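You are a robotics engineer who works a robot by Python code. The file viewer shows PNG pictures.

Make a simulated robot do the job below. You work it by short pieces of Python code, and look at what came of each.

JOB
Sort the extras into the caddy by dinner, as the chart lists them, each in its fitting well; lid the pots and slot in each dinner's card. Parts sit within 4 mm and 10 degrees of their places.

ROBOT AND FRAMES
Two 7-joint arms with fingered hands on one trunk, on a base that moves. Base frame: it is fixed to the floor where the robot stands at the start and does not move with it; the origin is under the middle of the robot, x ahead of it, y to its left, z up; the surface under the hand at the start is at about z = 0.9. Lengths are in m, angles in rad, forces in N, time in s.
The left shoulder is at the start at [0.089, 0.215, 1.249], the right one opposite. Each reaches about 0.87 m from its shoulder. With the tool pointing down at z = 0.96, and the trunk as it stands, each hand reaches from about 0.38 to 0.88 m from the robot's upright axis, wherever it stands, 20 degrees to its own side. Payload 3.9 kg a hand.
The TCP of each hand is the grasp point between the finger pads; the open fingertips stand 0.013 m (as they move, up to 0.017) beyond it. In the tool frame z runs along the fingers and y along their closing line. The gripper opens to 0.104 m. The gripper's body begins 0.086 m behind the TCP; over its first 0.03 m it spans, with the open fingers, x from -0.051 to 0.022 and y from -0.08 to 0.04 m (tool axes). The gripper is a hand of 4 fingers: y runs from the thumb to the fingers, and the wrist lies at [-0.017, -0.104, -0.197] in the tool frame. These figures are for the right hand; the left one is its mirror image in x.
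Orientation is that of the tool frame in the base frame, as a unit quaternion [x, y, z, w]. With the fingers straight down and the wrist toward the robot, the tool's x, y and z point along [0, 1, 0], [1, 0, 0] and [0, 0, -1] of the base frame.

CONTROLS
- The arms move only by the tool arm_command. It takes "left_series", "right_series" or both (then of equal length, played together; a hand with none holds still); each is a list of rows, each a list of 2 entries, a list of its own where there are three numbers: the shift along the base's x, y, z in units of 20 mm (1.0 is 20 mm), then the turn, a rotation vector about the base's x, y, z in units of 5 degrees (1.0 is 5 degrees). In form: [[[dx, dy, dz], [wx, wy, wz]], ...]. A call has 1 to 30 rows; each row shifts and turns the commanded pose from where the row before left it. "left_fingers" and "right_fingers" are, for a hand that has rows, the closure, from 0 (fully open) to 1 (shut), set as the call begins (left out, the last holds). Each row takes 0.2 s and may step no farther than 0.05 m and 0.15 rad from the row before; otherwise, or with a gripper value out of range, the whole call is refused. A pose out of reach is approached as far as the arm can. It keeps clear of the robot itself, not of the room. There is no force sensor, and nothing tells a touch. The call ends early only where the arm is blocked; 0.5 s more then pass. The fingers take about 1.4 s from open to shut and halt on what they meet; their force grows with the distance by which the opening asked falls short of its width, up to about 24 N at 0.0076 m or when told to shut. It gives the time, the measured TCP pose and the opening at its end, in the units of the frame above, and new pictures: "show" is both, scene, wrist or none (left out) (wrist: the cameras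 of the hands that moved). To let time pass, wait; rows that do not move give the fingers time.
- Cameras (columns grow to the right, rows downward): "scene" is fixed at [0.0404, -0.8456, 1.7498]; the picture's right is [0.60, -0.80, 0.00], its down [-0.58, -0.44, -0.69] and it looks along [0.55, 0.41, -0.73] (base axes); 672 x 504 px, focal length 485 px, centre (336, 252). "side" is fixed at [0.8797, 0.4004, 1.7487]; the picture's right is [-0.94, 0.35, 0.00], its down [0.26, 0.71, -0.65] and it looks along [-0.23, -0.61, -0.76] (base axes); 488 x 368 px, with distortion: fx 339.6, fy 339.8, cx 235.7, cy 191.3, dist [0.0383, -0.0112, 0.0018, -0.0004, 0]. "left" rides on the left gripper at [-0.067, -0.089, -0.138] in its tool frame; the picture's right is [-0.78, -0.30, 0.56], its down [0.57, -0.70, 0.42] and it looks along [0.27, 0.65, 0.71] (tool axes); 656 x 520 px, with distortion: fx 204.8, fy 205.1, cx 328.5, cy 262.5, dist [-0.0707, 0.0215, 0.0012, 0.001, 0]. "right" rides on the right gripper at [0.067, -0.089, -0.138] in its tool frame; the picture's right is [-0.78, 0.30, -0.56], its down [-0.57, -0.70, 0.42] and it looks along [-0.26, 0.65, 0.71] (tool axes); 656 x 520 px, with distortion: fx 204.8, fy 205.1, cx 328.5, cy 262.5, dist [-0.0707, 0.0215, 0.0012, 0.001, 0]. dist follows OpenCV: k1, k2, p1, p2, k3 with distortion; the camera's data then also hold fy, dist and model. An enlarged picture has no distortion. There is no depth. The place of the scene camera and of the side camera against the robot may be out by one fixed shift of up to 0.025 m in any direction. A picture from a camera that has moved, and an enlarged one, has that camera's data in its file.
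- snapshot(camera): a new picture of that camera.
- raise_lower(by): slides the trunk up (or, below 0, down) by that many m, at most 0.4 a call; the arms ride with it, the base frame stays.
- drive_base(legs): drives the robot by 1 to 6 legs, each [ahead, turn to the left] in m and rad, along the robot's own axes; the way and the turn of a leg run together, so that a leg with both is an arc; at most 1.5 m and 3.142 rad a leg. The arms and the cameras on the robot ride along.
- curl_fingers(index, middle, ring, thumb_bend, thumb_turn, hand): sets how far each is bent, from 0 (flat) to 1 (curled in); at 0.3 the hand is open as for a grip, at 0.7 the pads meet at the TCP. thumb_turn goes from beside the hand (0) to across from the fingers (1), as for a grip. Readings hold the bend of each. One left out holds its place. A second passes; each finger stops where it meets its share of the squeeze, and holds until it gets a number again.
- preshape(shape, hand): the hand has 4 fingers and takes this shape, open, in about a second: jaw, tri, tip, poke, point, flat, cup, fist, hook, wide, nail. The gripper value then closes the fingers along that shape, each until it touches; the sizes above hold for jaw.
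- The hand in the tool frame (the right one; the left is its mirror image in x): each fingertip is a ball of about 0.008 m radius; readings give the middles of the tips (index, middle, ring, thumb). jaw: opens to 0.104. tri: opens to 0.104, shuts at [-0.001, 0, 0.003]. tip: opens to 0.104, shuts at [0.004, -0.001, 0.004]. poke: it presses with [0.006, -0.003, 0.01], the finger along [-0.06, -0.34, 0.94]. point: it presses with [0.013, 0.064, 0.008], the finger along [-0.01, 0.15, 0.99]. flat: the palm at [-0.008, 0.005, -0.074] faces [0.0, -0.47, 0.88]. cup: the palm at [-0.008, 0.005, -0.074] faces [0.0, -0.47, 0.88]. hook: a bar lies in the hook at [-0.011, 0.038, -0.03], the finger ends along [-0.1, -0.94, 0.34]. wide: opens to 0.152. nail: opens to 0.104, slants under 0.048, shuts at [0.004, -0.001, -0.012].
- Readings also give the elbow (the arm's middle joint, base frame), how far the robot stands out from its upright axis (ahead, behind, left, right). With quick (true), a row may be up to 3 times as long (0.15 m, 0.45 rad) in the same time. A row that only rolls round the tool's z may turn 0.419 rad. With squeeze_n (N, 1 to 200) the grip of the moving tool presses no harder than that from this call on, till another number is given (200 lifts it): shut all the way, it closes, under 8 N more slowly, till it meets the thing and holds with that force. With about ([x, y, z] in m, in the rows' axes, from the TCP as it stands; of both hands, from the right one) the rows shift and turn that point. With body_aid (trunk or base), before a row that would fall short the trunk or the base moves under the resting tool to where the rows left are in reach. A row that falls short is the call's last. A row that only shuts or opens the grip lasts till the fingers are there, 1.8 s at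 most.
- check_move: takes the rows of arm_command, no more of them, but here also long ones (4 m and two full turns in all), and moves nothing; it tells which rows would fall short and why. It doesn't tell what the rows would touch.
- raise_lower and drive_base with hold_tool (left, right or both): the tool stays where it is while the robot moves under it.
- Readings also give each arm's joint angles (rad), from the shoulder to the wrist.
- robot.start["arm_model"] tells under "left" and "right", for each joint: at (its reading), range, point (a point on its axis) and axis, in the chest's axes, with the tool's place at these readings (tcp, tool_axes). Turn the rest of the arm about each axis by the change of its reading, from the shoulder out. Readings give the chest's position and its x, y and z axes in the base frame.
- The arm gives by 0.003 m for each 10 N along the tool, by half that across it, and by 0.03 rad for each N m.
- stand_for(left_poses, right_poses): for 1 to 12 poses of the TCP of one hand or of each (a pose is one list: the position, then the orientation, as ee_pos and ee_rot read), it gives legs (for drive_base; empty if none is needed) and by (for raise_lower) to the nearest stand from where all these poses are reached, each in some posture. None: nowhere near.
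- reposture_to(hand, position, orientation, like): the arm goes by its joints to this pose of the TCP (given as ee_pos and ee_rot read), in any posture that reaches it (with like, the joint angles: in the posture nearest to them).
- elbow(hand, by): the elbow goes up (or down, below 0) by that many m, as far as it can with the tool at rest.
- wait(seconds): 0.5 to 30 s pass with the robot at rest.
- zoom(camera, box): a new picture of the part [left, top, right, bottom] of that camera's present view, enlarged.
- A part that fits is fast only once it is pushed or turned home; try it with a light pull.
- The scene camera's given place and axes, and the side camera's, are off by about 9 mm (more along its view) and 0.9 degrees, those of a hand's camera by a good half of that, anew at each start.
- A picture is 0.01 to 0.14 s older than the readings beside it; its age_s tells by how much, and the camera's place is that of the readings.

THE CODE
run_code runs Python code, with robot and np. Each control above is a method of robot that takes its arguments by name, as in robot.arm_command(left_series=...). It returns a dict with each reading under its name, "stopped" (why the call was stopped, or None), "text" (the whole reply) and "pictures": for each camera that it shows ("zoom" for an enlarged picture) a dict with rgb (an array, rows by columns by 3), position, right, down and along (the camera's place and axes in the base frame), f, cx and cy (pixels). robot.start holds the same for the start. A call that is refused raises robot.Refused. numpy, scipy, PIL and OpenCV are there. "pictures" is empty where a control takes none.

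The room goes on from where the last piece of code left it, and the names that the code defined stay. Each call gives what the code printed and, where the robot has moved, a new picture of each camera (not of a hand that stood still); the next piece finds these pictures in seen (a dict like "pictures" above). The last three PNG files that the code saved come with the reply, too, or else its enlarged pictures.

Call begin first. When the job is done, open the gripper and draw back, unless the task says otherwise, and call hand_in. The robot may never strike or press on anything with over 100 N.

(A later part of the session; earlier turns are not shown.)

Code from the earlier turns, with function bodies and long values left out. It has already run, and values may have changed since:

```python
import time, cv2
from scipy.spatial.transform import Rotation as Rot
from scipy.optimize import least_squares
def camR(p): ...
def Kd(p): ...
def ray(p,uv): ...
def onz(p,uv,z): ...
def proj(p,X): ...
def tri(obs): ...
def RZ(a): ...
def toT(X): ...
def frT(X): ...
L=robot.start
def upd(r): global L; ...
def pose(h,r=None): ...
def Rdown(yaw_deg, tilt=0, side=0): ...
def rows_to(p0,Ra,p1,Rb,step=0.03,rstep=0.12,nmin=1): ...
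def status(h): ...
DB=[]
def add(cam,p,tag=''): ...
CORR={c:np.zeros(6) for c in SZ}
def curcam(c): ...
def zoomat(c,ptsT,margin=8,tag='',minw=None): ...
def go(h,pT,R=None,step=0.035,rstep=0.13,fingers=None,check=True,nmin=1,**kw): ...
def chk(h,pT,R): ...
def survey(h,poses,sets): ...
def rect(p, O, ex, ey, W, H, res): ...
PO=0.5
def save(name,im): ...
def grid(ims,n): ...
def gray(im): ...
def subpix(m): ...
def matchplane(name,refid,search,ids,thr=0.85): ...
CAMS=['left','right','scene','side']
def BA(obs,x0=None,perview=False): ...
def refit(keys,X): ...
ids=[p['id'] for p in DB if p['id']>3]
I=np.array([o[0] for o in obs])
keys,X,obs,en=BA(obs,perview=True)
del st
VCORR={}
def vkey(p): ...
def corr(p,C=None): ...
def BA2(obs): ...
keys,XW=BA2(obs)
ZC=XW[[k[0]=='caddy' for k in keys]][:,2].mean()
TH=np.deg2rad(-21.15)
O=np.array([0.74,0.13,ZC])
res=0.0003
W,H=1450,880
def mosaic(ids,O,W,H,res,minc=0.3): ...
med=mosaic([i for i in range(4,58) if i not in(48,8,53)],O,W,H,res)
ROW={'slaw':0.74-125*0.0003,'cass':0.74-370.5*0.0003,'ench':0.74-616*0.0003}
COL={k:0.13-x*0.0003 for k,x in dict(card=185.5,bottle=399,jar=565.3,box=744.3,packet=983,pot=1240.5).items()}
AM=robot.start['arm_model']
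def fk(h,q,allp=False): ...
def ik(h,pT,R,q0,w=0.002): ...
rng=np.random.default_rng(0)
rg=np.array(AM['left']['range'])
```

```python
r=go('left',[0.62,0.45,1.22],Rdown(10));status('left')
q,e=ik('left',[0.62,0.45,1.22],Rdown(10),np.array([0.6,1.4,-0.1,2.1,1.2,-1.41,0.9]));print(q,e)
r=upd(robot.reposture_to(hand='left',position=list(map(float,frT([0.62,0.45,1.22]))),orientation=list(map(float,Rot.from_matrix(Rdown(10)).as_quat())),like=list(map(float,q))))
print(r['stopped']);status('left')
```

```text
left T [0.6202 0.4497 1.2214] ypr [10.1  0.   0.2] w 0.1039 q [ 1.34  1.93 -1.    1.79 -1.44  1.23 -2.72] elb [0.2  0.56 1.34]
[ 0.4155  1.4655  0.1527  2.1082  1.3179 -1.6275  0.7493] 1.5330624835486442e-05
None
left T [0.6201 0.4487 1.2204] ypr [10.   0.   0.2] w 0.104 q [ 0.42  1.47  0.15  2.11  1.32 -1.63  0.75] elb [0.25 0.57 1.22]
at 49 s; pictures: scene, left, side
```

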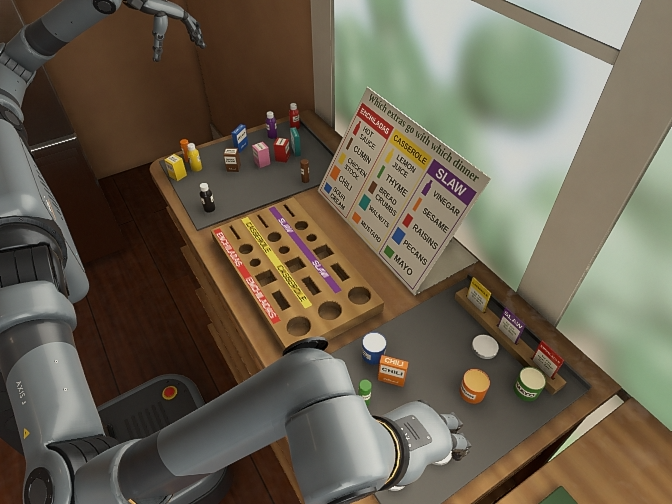

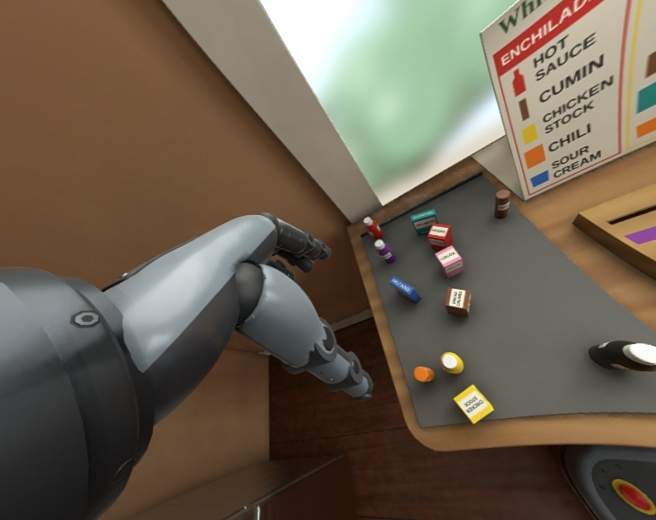

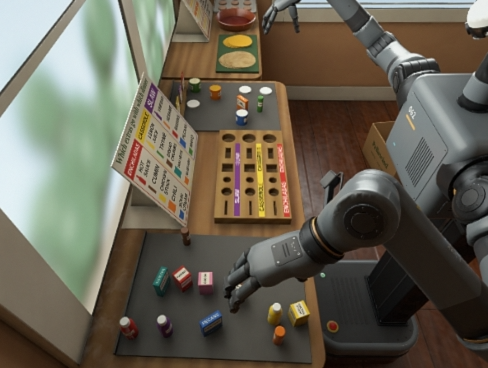

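```python
go('left',[0.62,0.12,1.1],Rdown(0));status('left')
go('right',[0.62,-0.22,1.06],Rdown(40));status('right')
Z=[[[0,0,0],[0,0,0]]]
def grip(h,c,sq=None,n=1):
    kw={h+'_series':Z*n,h+'_fingers':float(c)}
    if sq: kw['squeeze_n']=sq
    return upd(robot.arm_command(**kw))
ims=[]
box=[[0.52,0.12,1.08],[0.72,0.12,1.08],[0.52,0.12,1.22],[0.72,0.12,1.22]]
for sh in ['jaw','tri','tip','nail']:
    upd(robot.preshape(shape=sh,hand='left'))
    for c in [0,0.3,0.55,0.8,1.0]:
        grip('left',c,n=3); print(sh,c,L['left_width'],L['left_bend'],np.round(np.array(L['left_fingertips'])*1000).astype(int).tolist())
        if c in(0.55,0.8): ims.append(cv2.putText(zoomat('right',box)['rgb'].copy(),f'{sh} {c}',(5,25),0,0.8,(0,0,255),2))
save('a.png',grid([cv2.resize(i,(492,390)) for i in ims],4))
```

```text
left T [0.6183 0.118  1.0994] ypr [ 0.4 -0.   0.3] w 0.104 q [ 1.06  0.86 -0.87  2.29  0.83 -1.78  1.37] elb [0.43 0.45 1.17]
right T [ 0.6214 -0.2209  1.0631] ypr [39.9 -0.  -0.3] w 0.1032 q [ 0.15  1.23  0.1   2.21  1.44 -1.32 -0.02] elb [ 0.25 -0.43  1.13]
jaw 0 0.104 [0.3, 0.3, 0.3, 0.3, 0.98] [[-12, 60, 2], [11, 60, 4], [35, 61, 1], [0, -60, 2]]
jaw 0.3 0.0712 [0.42, 0.42, 0.42, 0.43, 0.99] [[-11, 44, 4], [11, 44, 4], [33, 43, 0], [0, -45, 4]]
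jaw 0.55 0.0464 [0.52, 0.52, 0.52, 0.51, 1.0] [[-10, 30, 4], [11, 31, 4], [32, 31, 0], [0, -33, 3]]
jaw 0.8 0.0211 [0.62, 0.62, 0.62, 0.62, 1.0] [[-8, 19, 4], [11, 18, 4], [31, 19, 1], [0, -20, 2]]
jaw 1.0 0.0 [0.71, 0.71, 0.71, 0.7, 1.0] [[-7, 6, 3], [11, 4, 4], [31, 4, 1], [2, -2, 2]]
tri 0 0.0965 [0.3, 0.3, 0.95, 0.35, 0.98] [[-12, 58, 3], [11, 60, 4], [30, -7, -54], [0, -60, 1]]
tri 0.3 0.0724 [0.42, 0.42, 0.95, 0.43, 0.99] [[-11, 44, 4], [11, 44, 4], [30, -7, -54], [0, -45, 3]]
tri 0.55 0.0466 [0.52, 0.52, 0.95, 0.51, 1.0] [[-10, 31, 5], [10, 30, 4], [30, -7, -54], [0, -32, 3]]
tri 0.8 0.0207 [0.62, 0.62, 0.95, 0.62, 1.0] [[-8, 18, 4], [11, 18, 3], [30, -7, -54], [0, -19, 3]]
tri 1.0 0.0 [0.7, 0.72, 0.98, 0.7, 1.0] [[-7, 5, 4], [11, 2, 2], [30, -6, -58], [2, -2, 2]]
tip 0 0.1038 [0.3, 0.93, 0.95, 0.3, 0.98] [[-12, 58, 3], [11, -2, -45], [30, -7, -55], [0, -60, 1]]
tip 0.3 0.0749 [0.43, 0.93, 0.95, 0.41, 0.99] [[-11, 43, 3], [11, -2, -45], [30, -7, -55], [0, -45, 3]]
tip 0.55 0.0472 [0.52, 0.93, 0.95, 0.52, 1.0] [[-10, 30, 4], [11, -2, -45], [30, -7, -53], [0, -32, 3]]
tip 0.8 0.0213 [0.63, 0.93, 0.95, 0.62, 1.0] [[-8, 18, 3], [11, -2, -45], [30, -7, -54], [1, -19, 3]]
tip 1.0 0.0 [0.7, 0.96, 0.98, 0.7, 1.0] [[-7, 4, 4], [11, -3, -50], [29, -7, -58], [2, -5, 3]]
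nail 0 0.0969 [0.31, 0.93, 0.95, 0.36, 0.98] [[-12, 58, 3], [11, -3, -45], [30, -7, -54], [-1, -59, 1]]
nail 0.3 0.073 [0.43, 0.93, 0.95, 0.42, 0.99] [[-11, 43, 4], [11, -4, -44], [30, -7, -54], [0, -45, 4]]
nail 0.55 0.0477 [0.61, 0.93, 0.95, 0.4, 1.0] [[-10, 30, -12], [11, -4, -44], [30, -7, -54], [-1, -32, -13]]
nail 0.8 0.0212 [0.72, 0.93, 0.95, 0.5, 1.0] [[-10, 17, -13], [12, -4, -46], [30, -7, -54], [-1, -19, -14]]
nail 1.0 0.0 [0.78, 0.96, 0.98, 0.56, 1.0] [[-8, 0, -13], [11, -2, -50], [30, -7, -58], [2, -6, -15]]
at 89 s; pictures: scene, right, left, side, a.png
```

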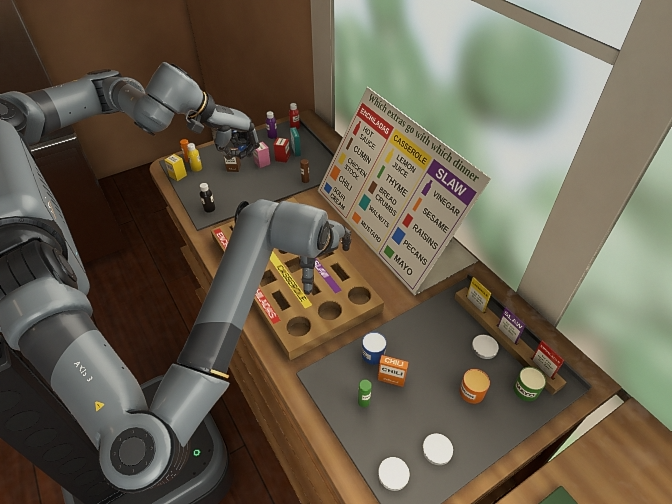

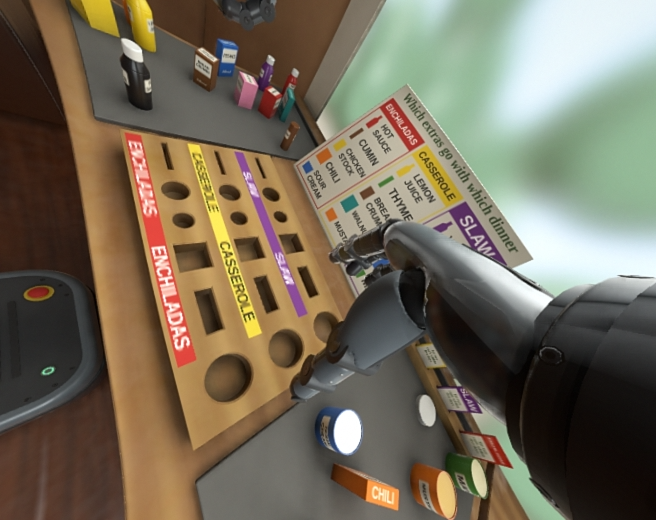

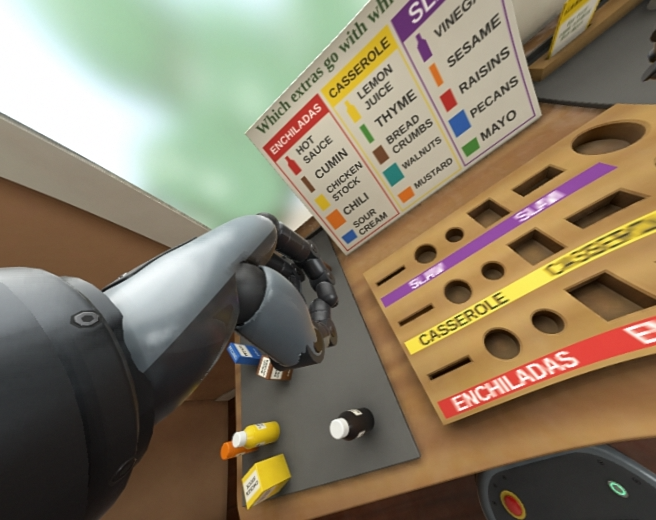

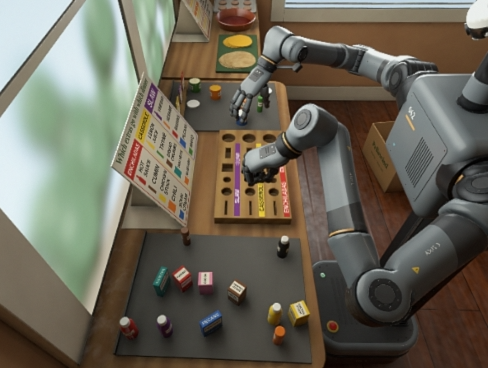

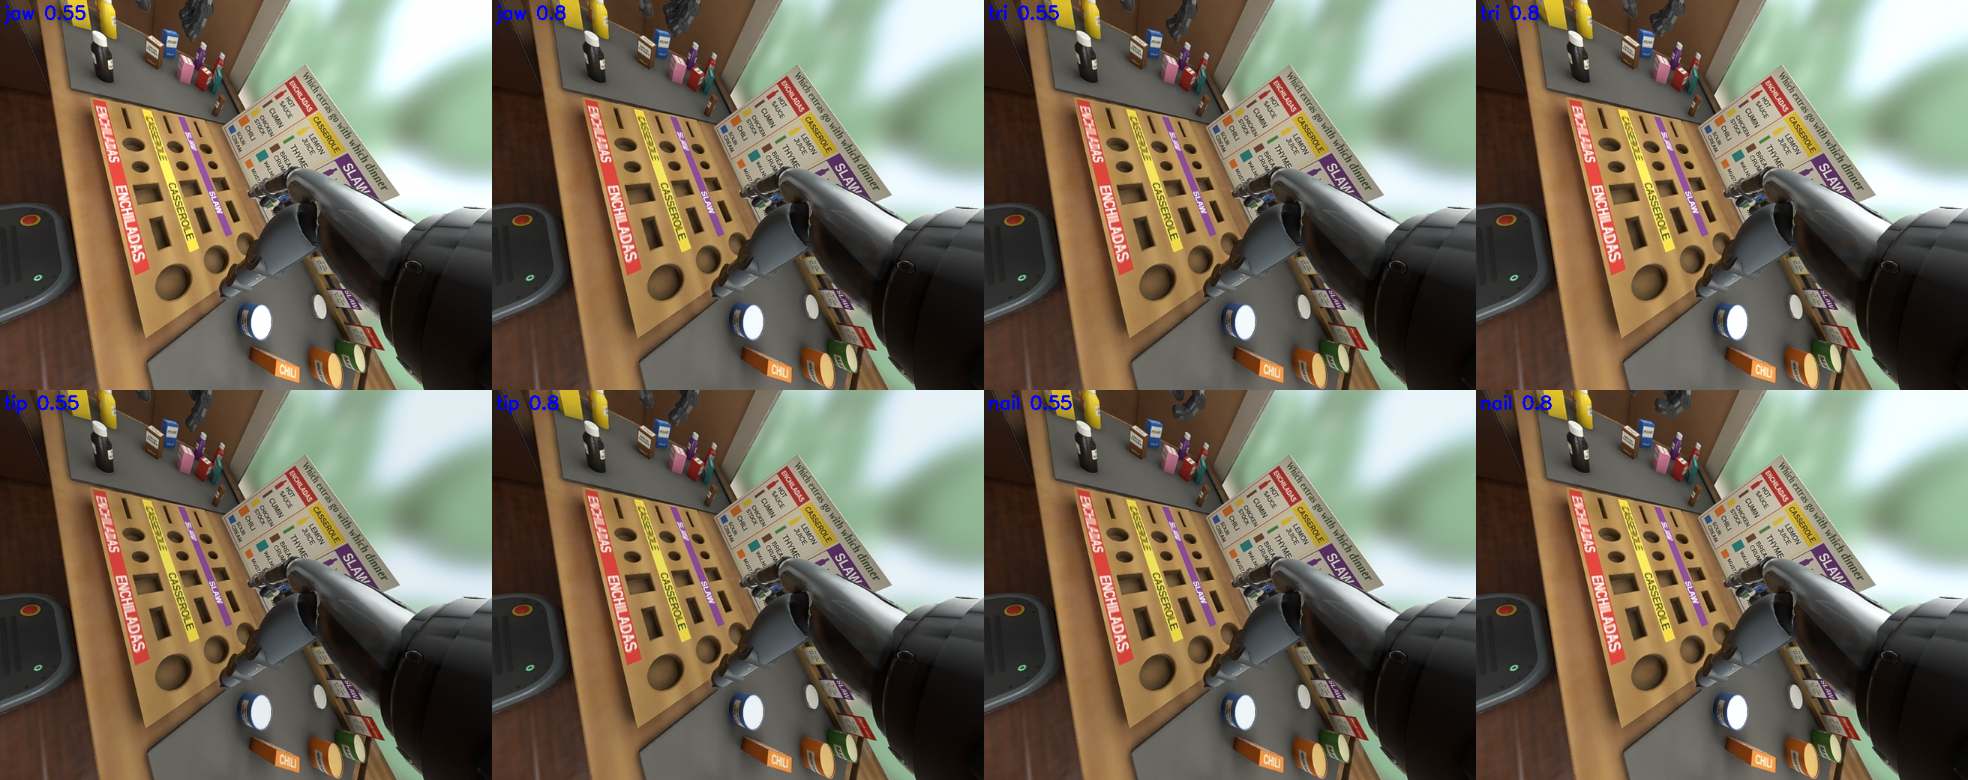

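```python
print(chk('right',[0.66,-0.17,1.05],Rdown(30,20,30))['text'])
go('right',[0.66,-0.17,1.05],Rdown(30,20,30));status('right')
print(toT(corr(curcam('right'))['position']),proj(corr(curcam('right')),frT(box)))
ims=[]
for sh,c in [('tri',0.55),('tri',0.8),('tip',0.8)]:
    if L['left_shape']!=sh: upd(robot.preshape(shape=sh,hand='left'))
    grip('left',c,n=3)
    ims.append(cv2.putText(zoomat('right',box)['rgb'].copy(),f'{sh} {c}',(5,25),0,0.8,(0,0,255),2)[:520])
    ims.append(cv2.resize(zoomat('scene',box)['rgb'],(656,520)))
save('a.png',grid(ims[::2]+ims[1::2],3))
```

```text
every row is in reach
right fingertips at the last pose, as now bent (base frame): [[0.609, -0.384, 1.07], [0.614, -0.403, 1.058], [0.616, -0.426, 1.049], [0.497, -0.393, 1.03]]
right T [ 0.659  -0.1686  1.048 ] ypr [ 20.2 -17.4  31.3] w 0.1032 q [ 0.06  0.92  0.13  2.11  1.48 -1.03  0.17] elb [ 0.23 -0.39  1.05]
[ 0.5421 -0.2262  1.1703] [[ -13.1649  196.3891]
 [ 213.2562  184.3628]
 [-965.898  -548.9622]
 [ 201.7691   76.1287]]
at 101 s; pictures: scene, right, left, side, a.png
```

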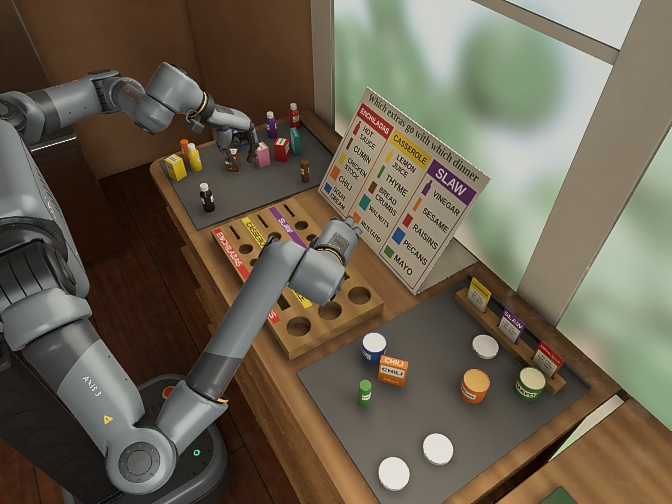

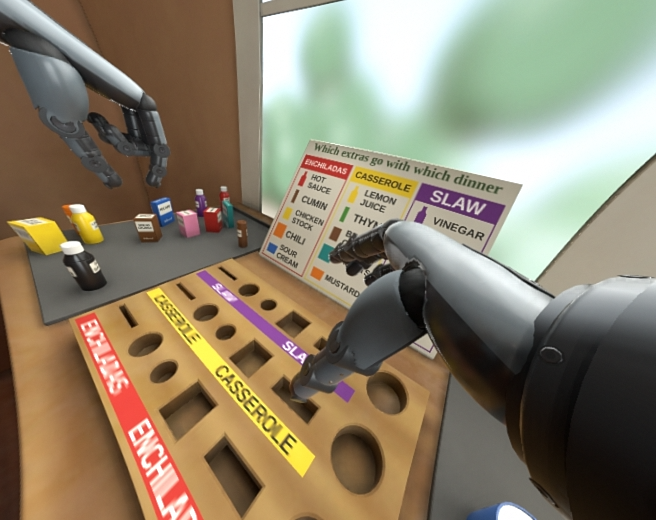

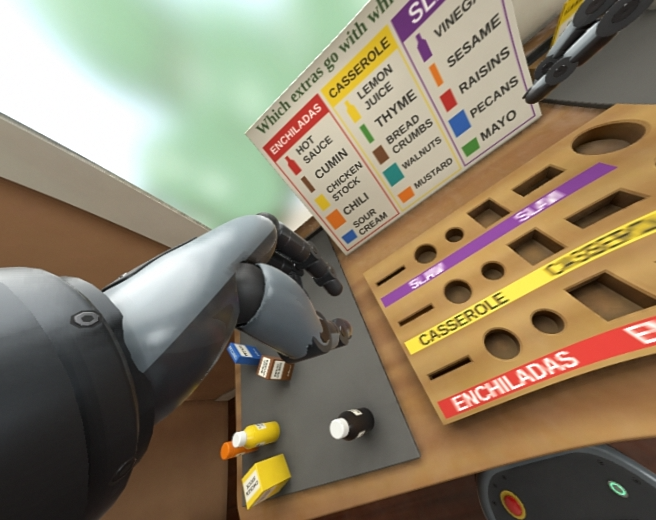

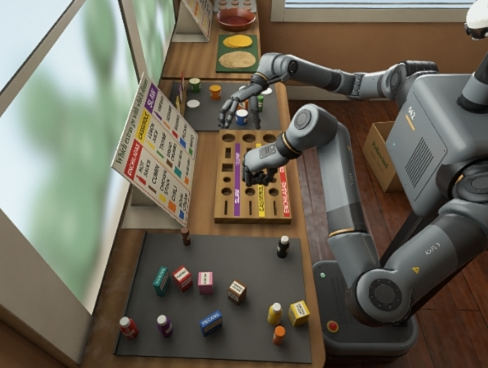

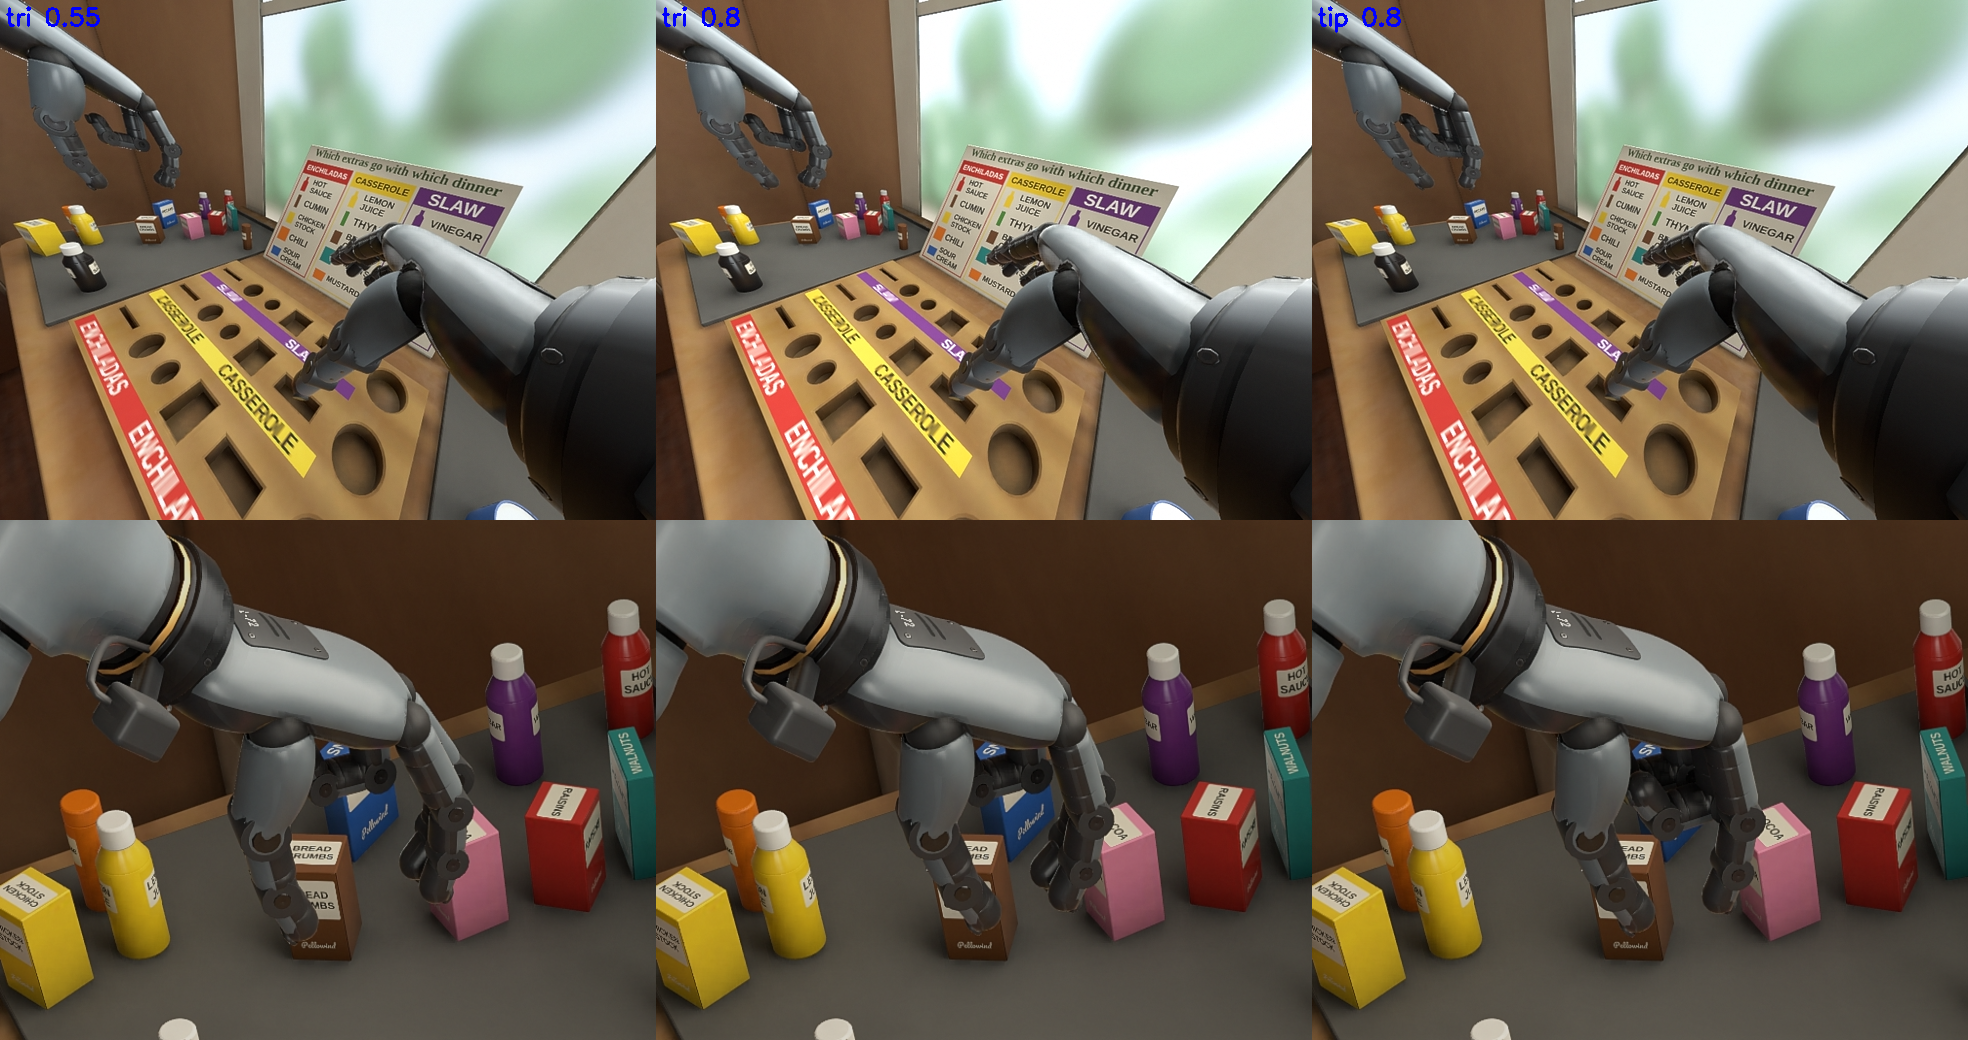

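```python
upd(robot.preshape(shape='tri',hand='left'))
ims=[]
for c in (0.55,0.78):
    grip('left',c,n=3)
    p=add('right',robot.zoom(camera='right',box=[0,20,240,210])['pictures']['zoom'])
    pt=toT(pose('left')[0])
    im,ok=rect(corr(p),pt+np.array([-0.1,-0.004,0.13]),np.array([1.,0,0]),np.array([0,0,-1.]),720,640,0.00025)
    im=np.clip(im.astype(float)*1.6,0,255).astype(np.uint8)
    for k in range(0,720,40): cv2.line(im,(k,0),(k,640),(0,255,0) if k==400 else (90,160,90),1)
    for k in range(0,640,40): cv2.line(im,(0,k),(720,k),(0,255,0) if k==520 else (90,160,90),1)
    for t in L['left_fingertips']: cv2.circle(im,(int(400+t[1]*4000),int(520+t[2]*4000)),32,(255,0,0),1)
    ims.append(im)
save('a.png',np.hstack(ims))
```

```text
at 105 s; pictures: scene, left, side, a.png
```

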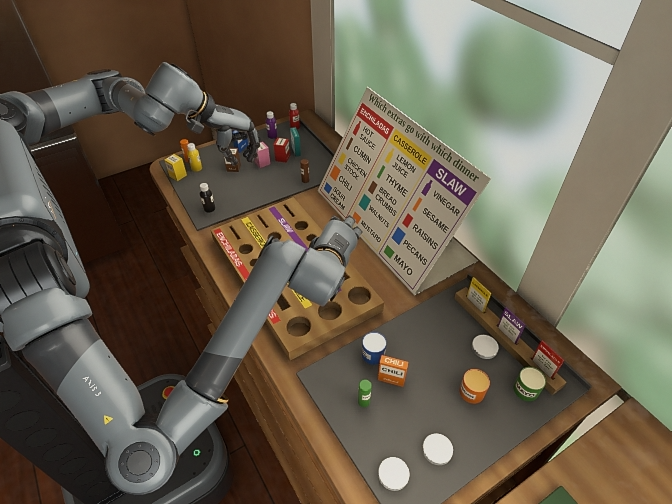

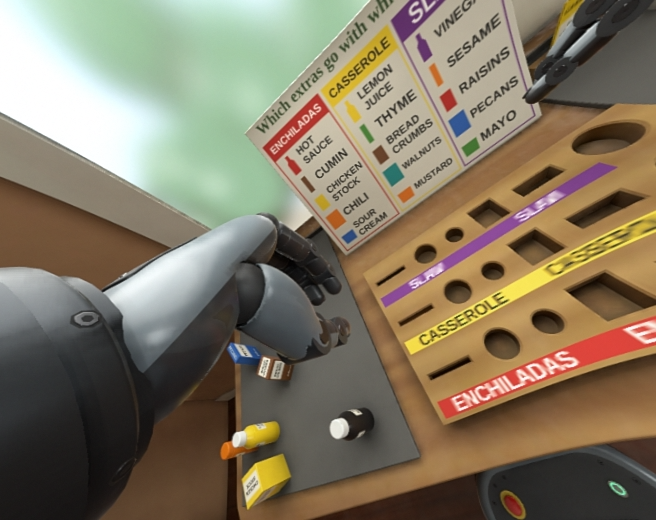

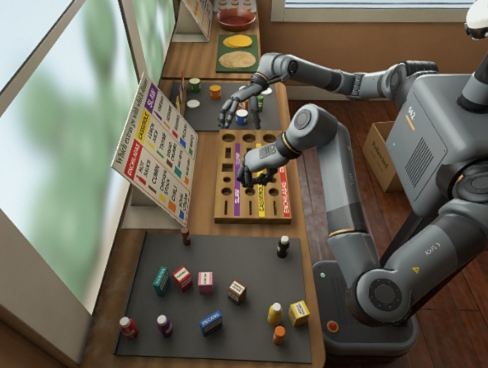

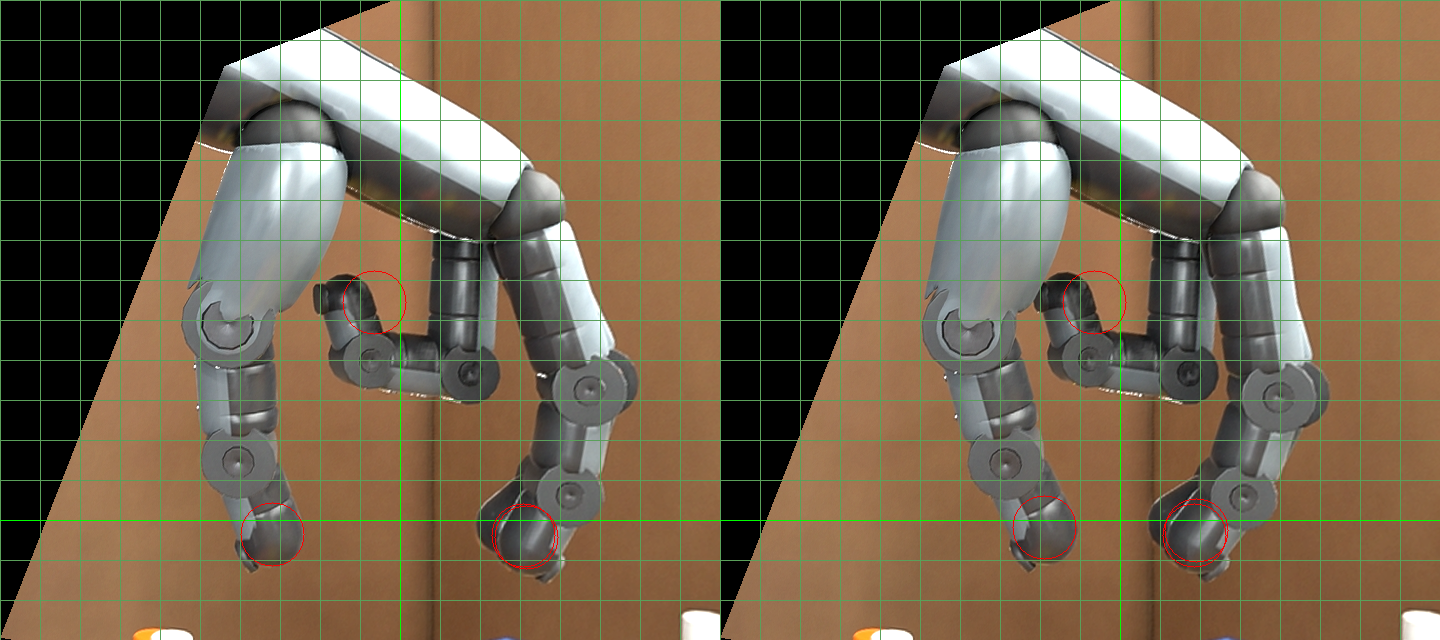

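```python
cl={'hot':((539,78),(80,240)),'vin':((454,109),(117,294)),'pec':((342,166),(196,400)),'wal':((545,178),(247,212)),'rai':((496,211),(302,249)),'coc':((420,227),(340,315)),'bre':((312,247),(390,435)),'cum':((579,285),(527,125))}
TOP={}
for n,(a,b) in cl.items():
    X,e=tri([(corr(DB[6]),a),(corr(DB[24]),b)]); TOP[n]=toT(X); print(n,TOP[n],e)
for n,(a,b) in {'lem':((167,225),(277,306)),'ses':((143,213),(280,331)),'chk':((103,275),(298,308))}.items():
    X,e=tri([(corr(DB[6]),a),(corr(DB[3]),b)]); TOP[n]=toT(X); print(n,TOP[n],e)
print('mat',toT(tri([(corr(DB[6]),(340,253)),(corr(DB[24]),(229,457))])[0]), toT(tri([(corr(DB[6]),(452,294)),(corr(DB[24]),(375,367))])[0]))
def side_view(p,cT,w=0.06,h=0.11,res=0.0002):
    p=corr(p); d=np.array(cT)-toT(p['position']); d[2]=0; d/=np.linalg.norm(d); ex=np.array([d[1],-d[0],0])
    im,ok=rect(p,np.array([cT[0],cT[1],0.895+h])-ex*w/2,ex,np.array([0,0,-1.]),int(w/res),int(h/res),res)
    for k in range(0,im.shape[0],50): im[k,::4]=(0,255,0)
    for k in range(0,im.shape[1],50): im[::4,k]=(0,255,0)
    return im
ps=[add('right',robot.zoom(camera='right',box=b)['pictures']['zoom']) for b in ([30,215,140,302],[170,175,280,262],[10,180,120,267])]
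TOP['soy']=toT(tri([(corr(DB[3]),(285,240)),(corr(dict(seen['scene'],cam='scene')),(204,187))])[0]);print(TOP['soy'])
save('a.png',np.hstack([side_view(ps[0],TOP['soy']),side_view(ps[1],TOP['cum']),side_view(ps[1],TOP['vin']),side_view(ps[2],TOP['lem']),side_view(DB[6],TOP['vin'])]))
```

```text
hot [0.9123 0.4307 0.9883] [0.0003 0.0003]
vin [0.8323 0.4268 0.9878] [0.0003 0.0003]
pec [0.7261 0.4169 0.9753] [0.001 0.001]
wal [0.855  0.3166 0.9753] [0. 0.]
rai [0.8055 0.3065 0.9683] [0.0004 0.0004]
coc [0.746  0.3186 0.9682] [0.0008 0.0008]
bre [0.6664 0.3417 0.9662] [0.0008 0.0008]
cum [0.8103 0.1831 0.9737] [0. 0.]
lem [0.5766 0.3947 0.9885] [0.0004 0.0004]
ses [0.5718 0.4438 0.9727] [0.0003 0.0003]
chk [0.523  0.3904 0.9669] [0.0023 0.0023]
mat [0.7074 0.4106 0.9023] [0.7435 0.2988 0.9088]
[0.5426 0.216  0.9812]
at 105 s; pictures: a.png
```

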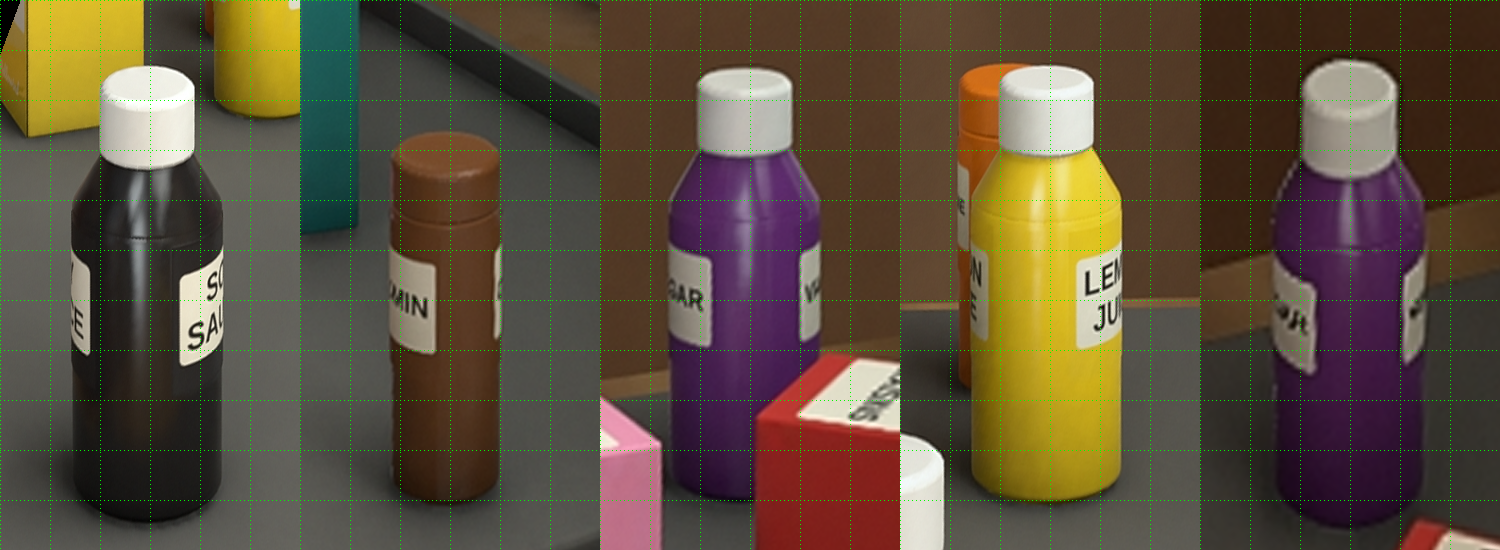

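```python
from scipy.ndimage import map_coordinates
def model_edges(kind,d,c):
    # returns object-frame points and tangents of visible edges; c: camera position in object frame (origin: bottom centre)
    P=[];T=[];G=[]
    if kind=='box':
        a,b,h=d; hs=np.array([a/2,b/2,h/2]); cc=c-[0,0,h/2]
        for ax in range(3):
            i,j=[k for k in range(3) if k!=ax]
            for si in(-1,1):
                for sj in(-1,1):
                    vi=si*cc[i]>hs[i]; vj=sj*cc[j]>hs[j]
                    if not(vi or vj): continue
                    for s in np.linspace(-0.85,0.85,max(3,int(hs[ax]/0.002))):
                        p=np.zeros(3);p[ax]=s;p[i]=si;p[j]=sj;t=np.zeros(3);t[ax]=1
                        P.append(p);T.append(t)
        return np.array(P),np.array(T)
    # lathe: normalised description -> (segment index, fraction, angle)
    segs,rims=lathe(kind,d); az=np.arctan2(c[1],c[0]); D=np.hypot(c[0],c[1])
    for k,(z0,r0,z1,r1) in enumerate(segs):
        sl=(r1-r0)/(z1-z0); rc=r0+sl*(c[2]-z0)
        if abs(rc)>=D: continue
        da=np.arccos(rc/D)
        for sg in(-1,1):
            for s in np.linspace(0.1,0.9,max(3,int((z1-z0)/0.003))):
                an=az+sg*da; P.append([k,s,an]); T.append([sl*np.cos(an),sl*np.sin(an),1])
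    for k,s,full in rims:
        for an in (np.linspace(-np.pi,np.pi,28,endpoint=False) if full==1 else np.linspace(-1.2,1.2,12) if full==0 else np.pi+np.linspace(-1.3,1.3,12)):
            an=an+az; P.append([k,s,an]); T.append([-np.sin(an),np.cos(an),0])
    return np.array(P),np.array(T)
def lathe(kind,d):
    if kind=='bottle':
        r,rc,h=d; return [(0.001,r,h-0.0255,r),(h-0.0135,rc,h-0.001,rc)],[(0,0,0),(1,1,2),(1,0,0)]
    if kind=='jar':
        r,h=d; return [(0.001,r,h-0.001,r)],[(0,0,0),(0,1,2)]
    if kind=='pot':
        r0,r1,h=d; return [(0.0005,r0,h,r1)],[(0,0,0),(0,1,2)]
    if kind=='lid':
        r,h=d; return [(0.0,r,h,r)],[(0,0,0),(0,1,2)]
def model_pts(kind,d,P):
    if kind=='box': return P*np.array(d)/2+[0,0,d[2]/2]
    sg=np.array(lathe(kind,d)[0])[P[:,0].astype(int)]; z=sg[:,0]+P[:,1]*(sg[:,2]-sg[:,0]); r=sg[:,1]+P[:,1]*(sg[:,3]-sg[:,1])
    return np.c_[r*np.cos(P[:,2]),r*np.sin(P[:,2]),z]
def objR(o): return Rot.from_rotvec([o['tilt'][0],o['tilt'][1],0]).as_matrix()@RZ(o['yaw'])
def mk(kind,d,p,yaw=0,tilt=(0,0)): return dict(kind=kind,d=np.array(d,float),p=np.array(p,float),yaw=float(yaw),tilt=np.array(tilt,float))
def world(o,P): return frT(model_pts(o['kind'],o['d'],P)@objR(o).T+o['p'])
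def inside(o,XT,m=0.0):
    Y=(XT-o['p'])@objR(o); d=o['d']
    if o['kind']=='box': return (abs(Y[...,0])<d[0]/2+m)&(abs(Y[...,1])<d[1]/2+m)&(Y[...,2]>-m)&(Y[...,2]<d[2]+m)
    r=d[0] if o['kind']!='pot' else d[1]; rr=np.hypot(Y[...,0],Y[...,1])
    if o['kind']=='bottle': r=np.interp(Y[...,2],[d[2]-0.0255,d[2]-0.014],[d[0],d[1]])
    return (rr<r+m)&(Y[...,2]>-m)&(Y[...,2]<d[-1]+m)
OBJ={}
def vis_edges(o,p,name=None,zmin=None,balls=None):
    cT=toT(p['position']); P,T=model_edges(o['kind'],o['d'],(cT-o['p'])@objR(o))
    X=world(o,P); XT=toT(X); keep=np.ones(len(P),bool)
    v=cT-XT; v/=np.linalg.norm(v,axis=1)[:,None]; Sm=XT[:,None]+v[:,None]*np.arange(0.002,0.2,0.002)[None,:,None]
    for n,q in OBJ.items():
        if n!=name and np.linalg.norm(q['p']-o['p'])>0.004: keep&=~inside(q,Sm,0.001).any(1)
    if o['kind']!='box': keep&=~inside(o,Sm,-0.0015).any(1)
    if zmin is not None: keep&=XT[:,2]>zmin
    for c,r in (balls or []): keep&=~(np.linalg.norm(Sm-c,axis=2)<r).any(1)&(np.linalg.norm(XT-c,axis=1)>r)
    uv=proj(p,X); H,W=p['rgb'].shape[:2]; keep&=(uv[:,0]>6)&(uv[:,0]<W-6)&(uv[:,1]>6)&(uv[:,1]<H-6)&((X-p['position'])@p['along']>0.02)
    t=proj(p,X+frT(T@objR(o).T)*0.0005)-uv; t/=np.linalg.norm(t,axis=1)[:,None]+1e-9
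    return P[keep],uv[keep],np.c_[-t[:,1],t[:,0]][keep]
def fit(o,pics,free=('u','v','yaw'),name=None,ranges=(4,2.5,1.5,1,1),zmin=None,balls=None,verbose=True):
    o={k:(v.copy() if hasattr(v,'copy') else v) for k,v in o.items()}; pics=[corr(p) for p in pics]
    ims=[cv2.GaussianBlur(np.sqrt(p['rgb'].astype(np.float32)+4),(0,0),0.8) for p in pics]
    def get(o): return np.r_[o['p'],o['yaw']*0.03,o['tilt']*0.03,o['d']]
    names=['u','v','z','yaw','tx','ty']+['d%d'%i for i in range(len(o['d']))]; idx=[names.index(k) for k in free if not(k=='yaw' and o['kind']!='box')]
    def put(x):
        y=x0.copy(); y[idx]=x; return mk(o['kind'],y[6:],y[:3],y[3]/0.03,y[4:6]/0.03)
    for rg in ranges:
        M=[]
        for p,im in zip(pics,ims):
            P,uv,n=vis_edges(o,p,name,zmin,balls)
            if len(P)<3: continue
            sc=p['f']/((frT(o['p']+[0,0,o['d'][-1]/2])-p['position'])@p['along'])/1000
            k=max(2.0,rg*sc); s=np.arange(-k-1,k+1.01,0.25)
            Q=uv[:,None]+n[:,None]*s[None,:,None]-PO; tt=np.c_[n[:,1],-n[:,0]][:,None]
            val=sum(np.stack([map_coordinates(im[...,c],[(Q+tt*j)[...,1],(Q+tt*j)[...,0]],order=1,mode='nearest') for c in range(3)],-1) for j in(-1,0,1))/3
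            g=np.linalg.norm(val[:,8:]-val[:,:-8],axis=-1); ss=s[4:-4]
            j=(g*np.exp(-0.5*(ss/(k*1.2))**2)).argmax(1)
            for _ in range(3):
                jl=np.maximum(j-1,0);jr=np.minimum(j+1,len(ss)-1);ar=np.arange(len(j)); j=np.where(g[ar,jl]>g[ar,j],jl,np.where(g[ar,jr]>g[ar,j],jr,j))
            gm=g[np.arange(len(j)),j]; ok=(j>0)&(j<len(ss)-1)&(gm>0.45)
            if ok.sum()>2: M.append((p,P[ok],(uv+n*ss[j][:,None])[ok],n[ok],sc,np.minimum(1,gm[ok]/1.5)))
        x0=get(o)
        def f(x):
            q=put(x); return np.concatenate([((proj(p,world(q,P))-uv)*n).sum(1)/sc*w for p,P,uv,n,sc,w in M]+[(x-x0[idx])*100])
        s=least_squares(f,x0[idx],loss='cauchy',f_scale=max(0.3,rg/4),x_scale=0.001,diff_step=None); o=put(s.x)
    o['res']=float(np.median(abs(s.fun))); o['n']=len(s.fun)
    if verbose: print(name,desc(o))
    return o
def desc(o): return f"p={(o['p']*1000).round(1)} yaw={np.rad2deg(o['yaw']):.1f} tilt={np.rad2deg(o['tilt']).round(1)} d={(o['d']*1000).round(1)} res={o.get('res',0):.2f} n={o.get('n',0)}"
def overlay(o,p,name=None,size=300,zmin=None,balls=None,span=None,gain=1.0):
    p=corr(p); c=proj(p,frT(o['p']+objR(o)@[0,0,o['d'][-1]/2])); sc=p['f']/((frT(o['p'])-p['position'])@p['along'])
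    w=(span or max(0.075,o['d'][-1]*1.3))*sc; k=size/w
    A=np.array([[k,0,size/2-k*(c[0]-PO)-0.5],[0,k,size/2-k*(c[1]-PO)-0.5]]); im=cv2.warpAffine(np.ascontiguousarray(p['rgb']),A,(size,size),flags=cv2.INTER_CUBIC)
    if gain!=1: im=np.clip(im*gain,0,255).astype(np.uint8)
    P,uv,n=vis_edges(o,p,name,zmin,balls)
    for q in uv: cv2.circle(im,(int(((q[0]-c[0])*k+size/2-0.5)*16),int(((q[1]-c[1])*k+size/2-0.5)*16)),16,(0,255,0),-1,cv2.LINE_AA,4)
    cv2.putText(im,f"{name} {p['cam']} {p.get('id')}",(3,14),0,0.45,(255,255,255),1)
    return im
ZM=0.907
for n in('hot','vin','lem','soy'): OBJ[n]=mk('bottle',[0.0149,0.0094,0.082],[*TOP[n][:2],ZM])
for n in('cum','ses'): OBJ[n]=mk('jar',[0.0109,0.066],[*TOP[n][:2],ZM])
ims=[]
for n in ('rai','coc','bre','chk','pec','wal'):
    im,ok=rect(corr(DB[29 if n in('bre','chk','pec') else 30]),TOP[n]+[0.04,0.04,0],np.array([0,-1.,0]),np.array([-1.,0,0]),320,320,0.00025); ims.append(im)
save('a.png',grid(ims,3))
```

```text
at 105 s; pictures: a.png
```

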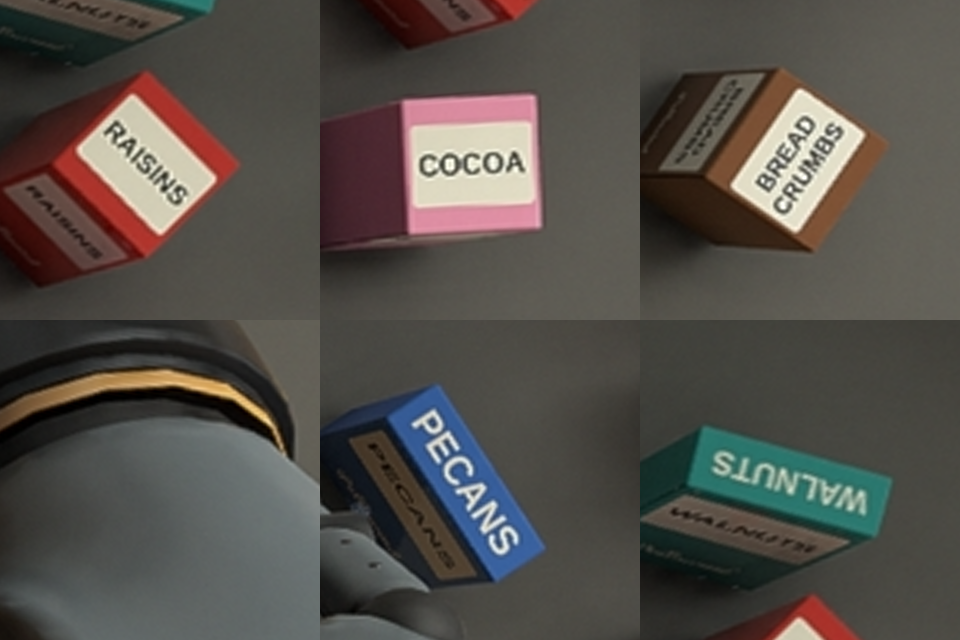

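```python
grip('left',0.5)
go('right',[0.6,-0.25,1.12],Rdown(20,0,20))
def shot(c,names,tag='',minw=None,m=0.03):
    pts=[]
    for n in names:
        o=OBJ[n] if isinstance(n,str) else n
        for dz in(0,o['d'][-1]):
            for a in(-m,m):
                for b in(-m,m): pts.append(o['p']+[a,b,dz])
    return zoomat(c,pts,margin=2,tag=tag,minw=minw)
for n,y in dict(rai=-45,coc=2,bre=56,chk=20).items(): OBJ[n]=mk('box',[0.0337,0.0337,0.061],[*TOP[n][:2],ZM],np.deg2rad(y))
for n,y in dict(pec=-58,wal=-16).items(): OBJ[n]=mk('box',[0.0158,0.0495,0.068],[*TOP[n][:2],ZM],np.deg2rad(y))
VW={n:[] for n in OBJ}
def look(c,groups):
    for g in groups:
        p=shot(c,g)
        for n in g: VW.setdefault(n,[]).append(p)
go('left',[0.62,0.3,1.12],Rdown(0))
go('left',[0.58,0.53,1.1],Rdown(5));status('left');upd(robot.wait(seconds=0.5))
look('left',[['chk','lem','ses'],['pec','bre'],['coc','rai','wal'],['vin','hot'],['cum']])
look('scene',[['chk','lem','ses'],['pec','bre'],['coc','rai','wal'],['vin','hot'],['cum'],['soy']])
print(chk('left',[0.82,0.52,1.1],Rdown(5))['text'])
go('left',[0.82,0.52,1.1],Rdown(5));status('left');upd(robot.wait(seconds=0.5))
look('left',[['pec','bre'],['coc','rai','wal'],['vin','hot'],['cum']])
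go('left',[0.62,0.4,1.14],Rdown(0));go('left',[0.6,0.12,1.12],Rdown(0));status('left');upd(robot.wait(seconds=0.5))
look('side',[['chk','lem','ses'],['pec','bre'],['coc','rai','wal'],['vin','hot'],['cum']])
im,ok=rect(corr(VW['chk'][-1]),TOP['chk']+[0.04,0.04,0],np.array([0,-1.,0]),np.array([-1.,0,0]),320,320,0.00025); save('a.png',im)
```

```text
left T [0.5826 0.5339 1.0995] ypr [4.9 0.3 0.1] w 0.0513 q [-0.22  1.29  0.52  2.14  1.23 -1.38  0.42] elb [0.16 0.57 1.15]
every row is in reach
left fingertips at the last pose, as now bent (base frame): [[0.982, 0.169, 1.096], [0.987, 0.189, 1.096], [0.953, 0.219, 1.154], [0.918, 0.197, 1.097]]
left T [0.819  0.5173 1.1027] ypr [5.1 0.3 0. ] w 0.0513 q [ 0.96  1.07 -0.5   1.24  1.07 -1.27  0.28] elb [0.38 0.5  1.19]
left T [0.599  0.119  1.1184] ypr [-0.  -0.3 -0. ] w 0.0513 q [ 1.09  0.88 -0.85  2.35  0.89 -1.81  1.41] elb [0.42 0.45 1.18]
at 119 s; pictures: scene, right, left, side, a.png
```

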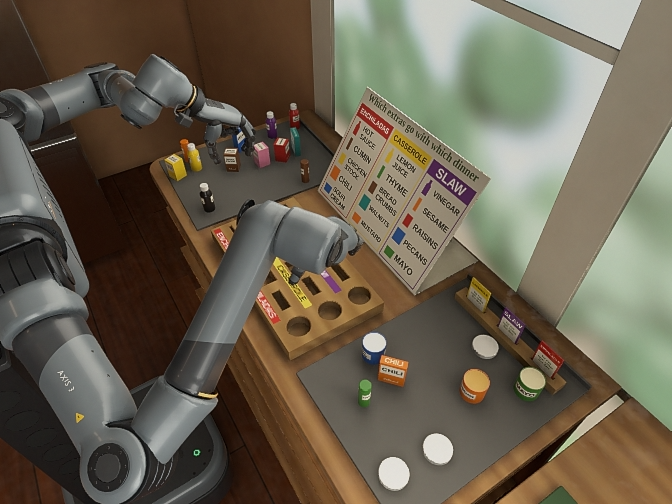

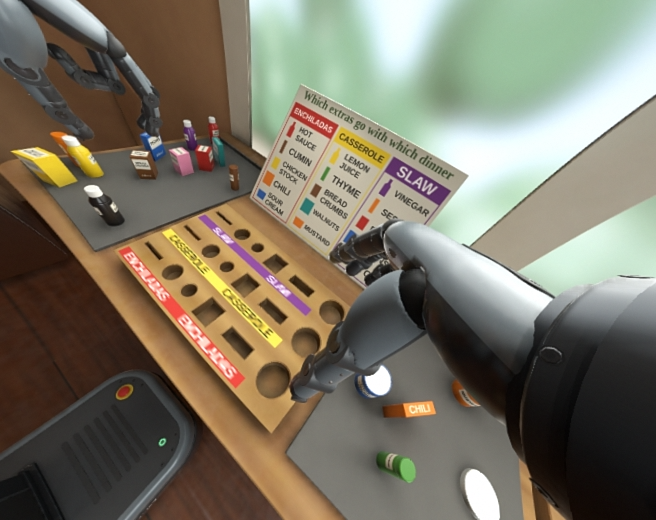

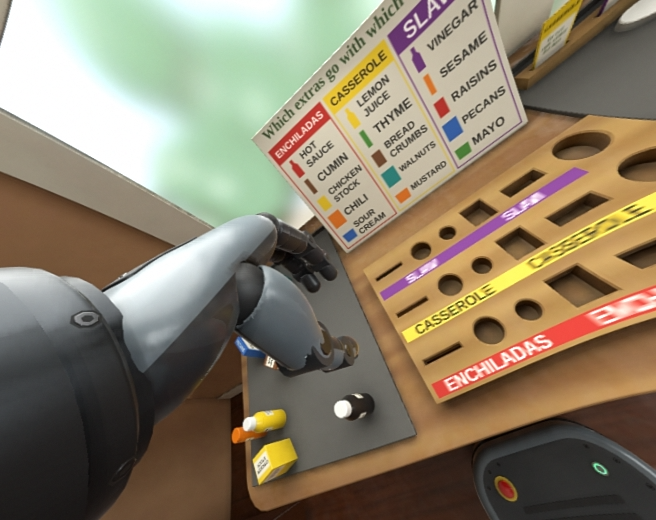

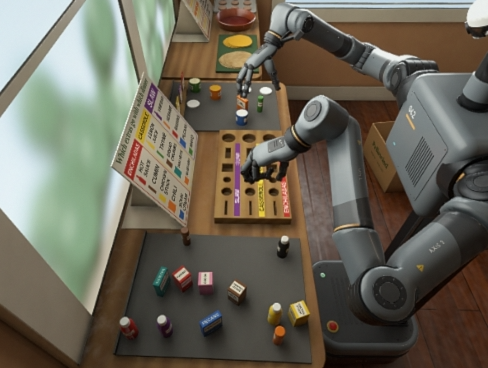

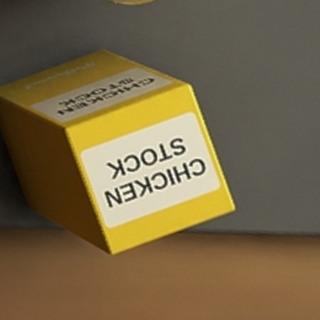

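```python
for n,p in dict(soy=ps[0],cum=ps[1],vin=ps[1],hot=ps[1],lem=ps[2]).items(): VW[n].append(p)
ims=[]
for n in ['hot','vin','lem','cum','ses','rai','coc','bre','chk','pec','wal']:
    o=OBJ[n]; OBJ[n]=fit(o,VW[n],['u','v','z','yaw']+['d%d'%i for i in range(len(o['d']))],n)
    l=[overlay(OBJ[n],p,n,size=220) for p in VW[n][:4]]
    ims+=l+[np.zeros_like(l[0])]*(4-len(l))
save('a.png',grid(ims,8))
```

```text
hot p=[912.8 432.1 908.3] yaw=0.0 tilt=[0. 0.] d=[15.   9.4 79.9] res=0.24 n=292
vin p=[831.9 427.4 908.5] yaw=0.0 tilt=[0. 0.] d=[14.9  9.4 79.7] res=0.22 n=320
lem p=[576.7 396.5 908.8] yaw=0.0 tilt=[0. 0.] d=[15.1  9.4 79.3] res=0.15 n=252
cum p=[810.4 184.3 908.1] yaw=0.0 tilt=[0. 0.] d=[10.8 65. ] res=0.30 n=232
ses p=[571.6 445.5 907.8] yaw=0.0 tilt=[0. 0.] d=[11.  65.5] res=0.19 n=165
rai p=[805.3 308.8 907.8] yaw=-45.3 tilt=[0. 0.] d=[33.6 32.3 56.7] res=0.20 n=296
coc p=[745.3 320.2 908. ] yaw=3.4 tilt=[0. 0.] d=[33.3 33.6 56.9] res=0.18 n=303
bre p=[666.2 342.8 908.1] yaw=54.1 tilt=[0. 0.] d=[33.5 32.1 57. ] res=0.20 n=225
chk p=[520.5 392.2 908.4] yaw=20.2 tilt=[0. 0.] d=[33.6 33.3 57. ] res=0.11 n=230
pec p=[725.7 420.5 907.9] yaw=-57.0 tilt=[0. 0.] d=[15.4 48.8 65.1] res=0.30 n=357
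wal p=[855.1 318.3 908. ] yaw=-15.7 tilt=[0. 0.] d=[15.6 49.1 64.9] res=0.21 n=336
at 119 s; pictures: a.png
```

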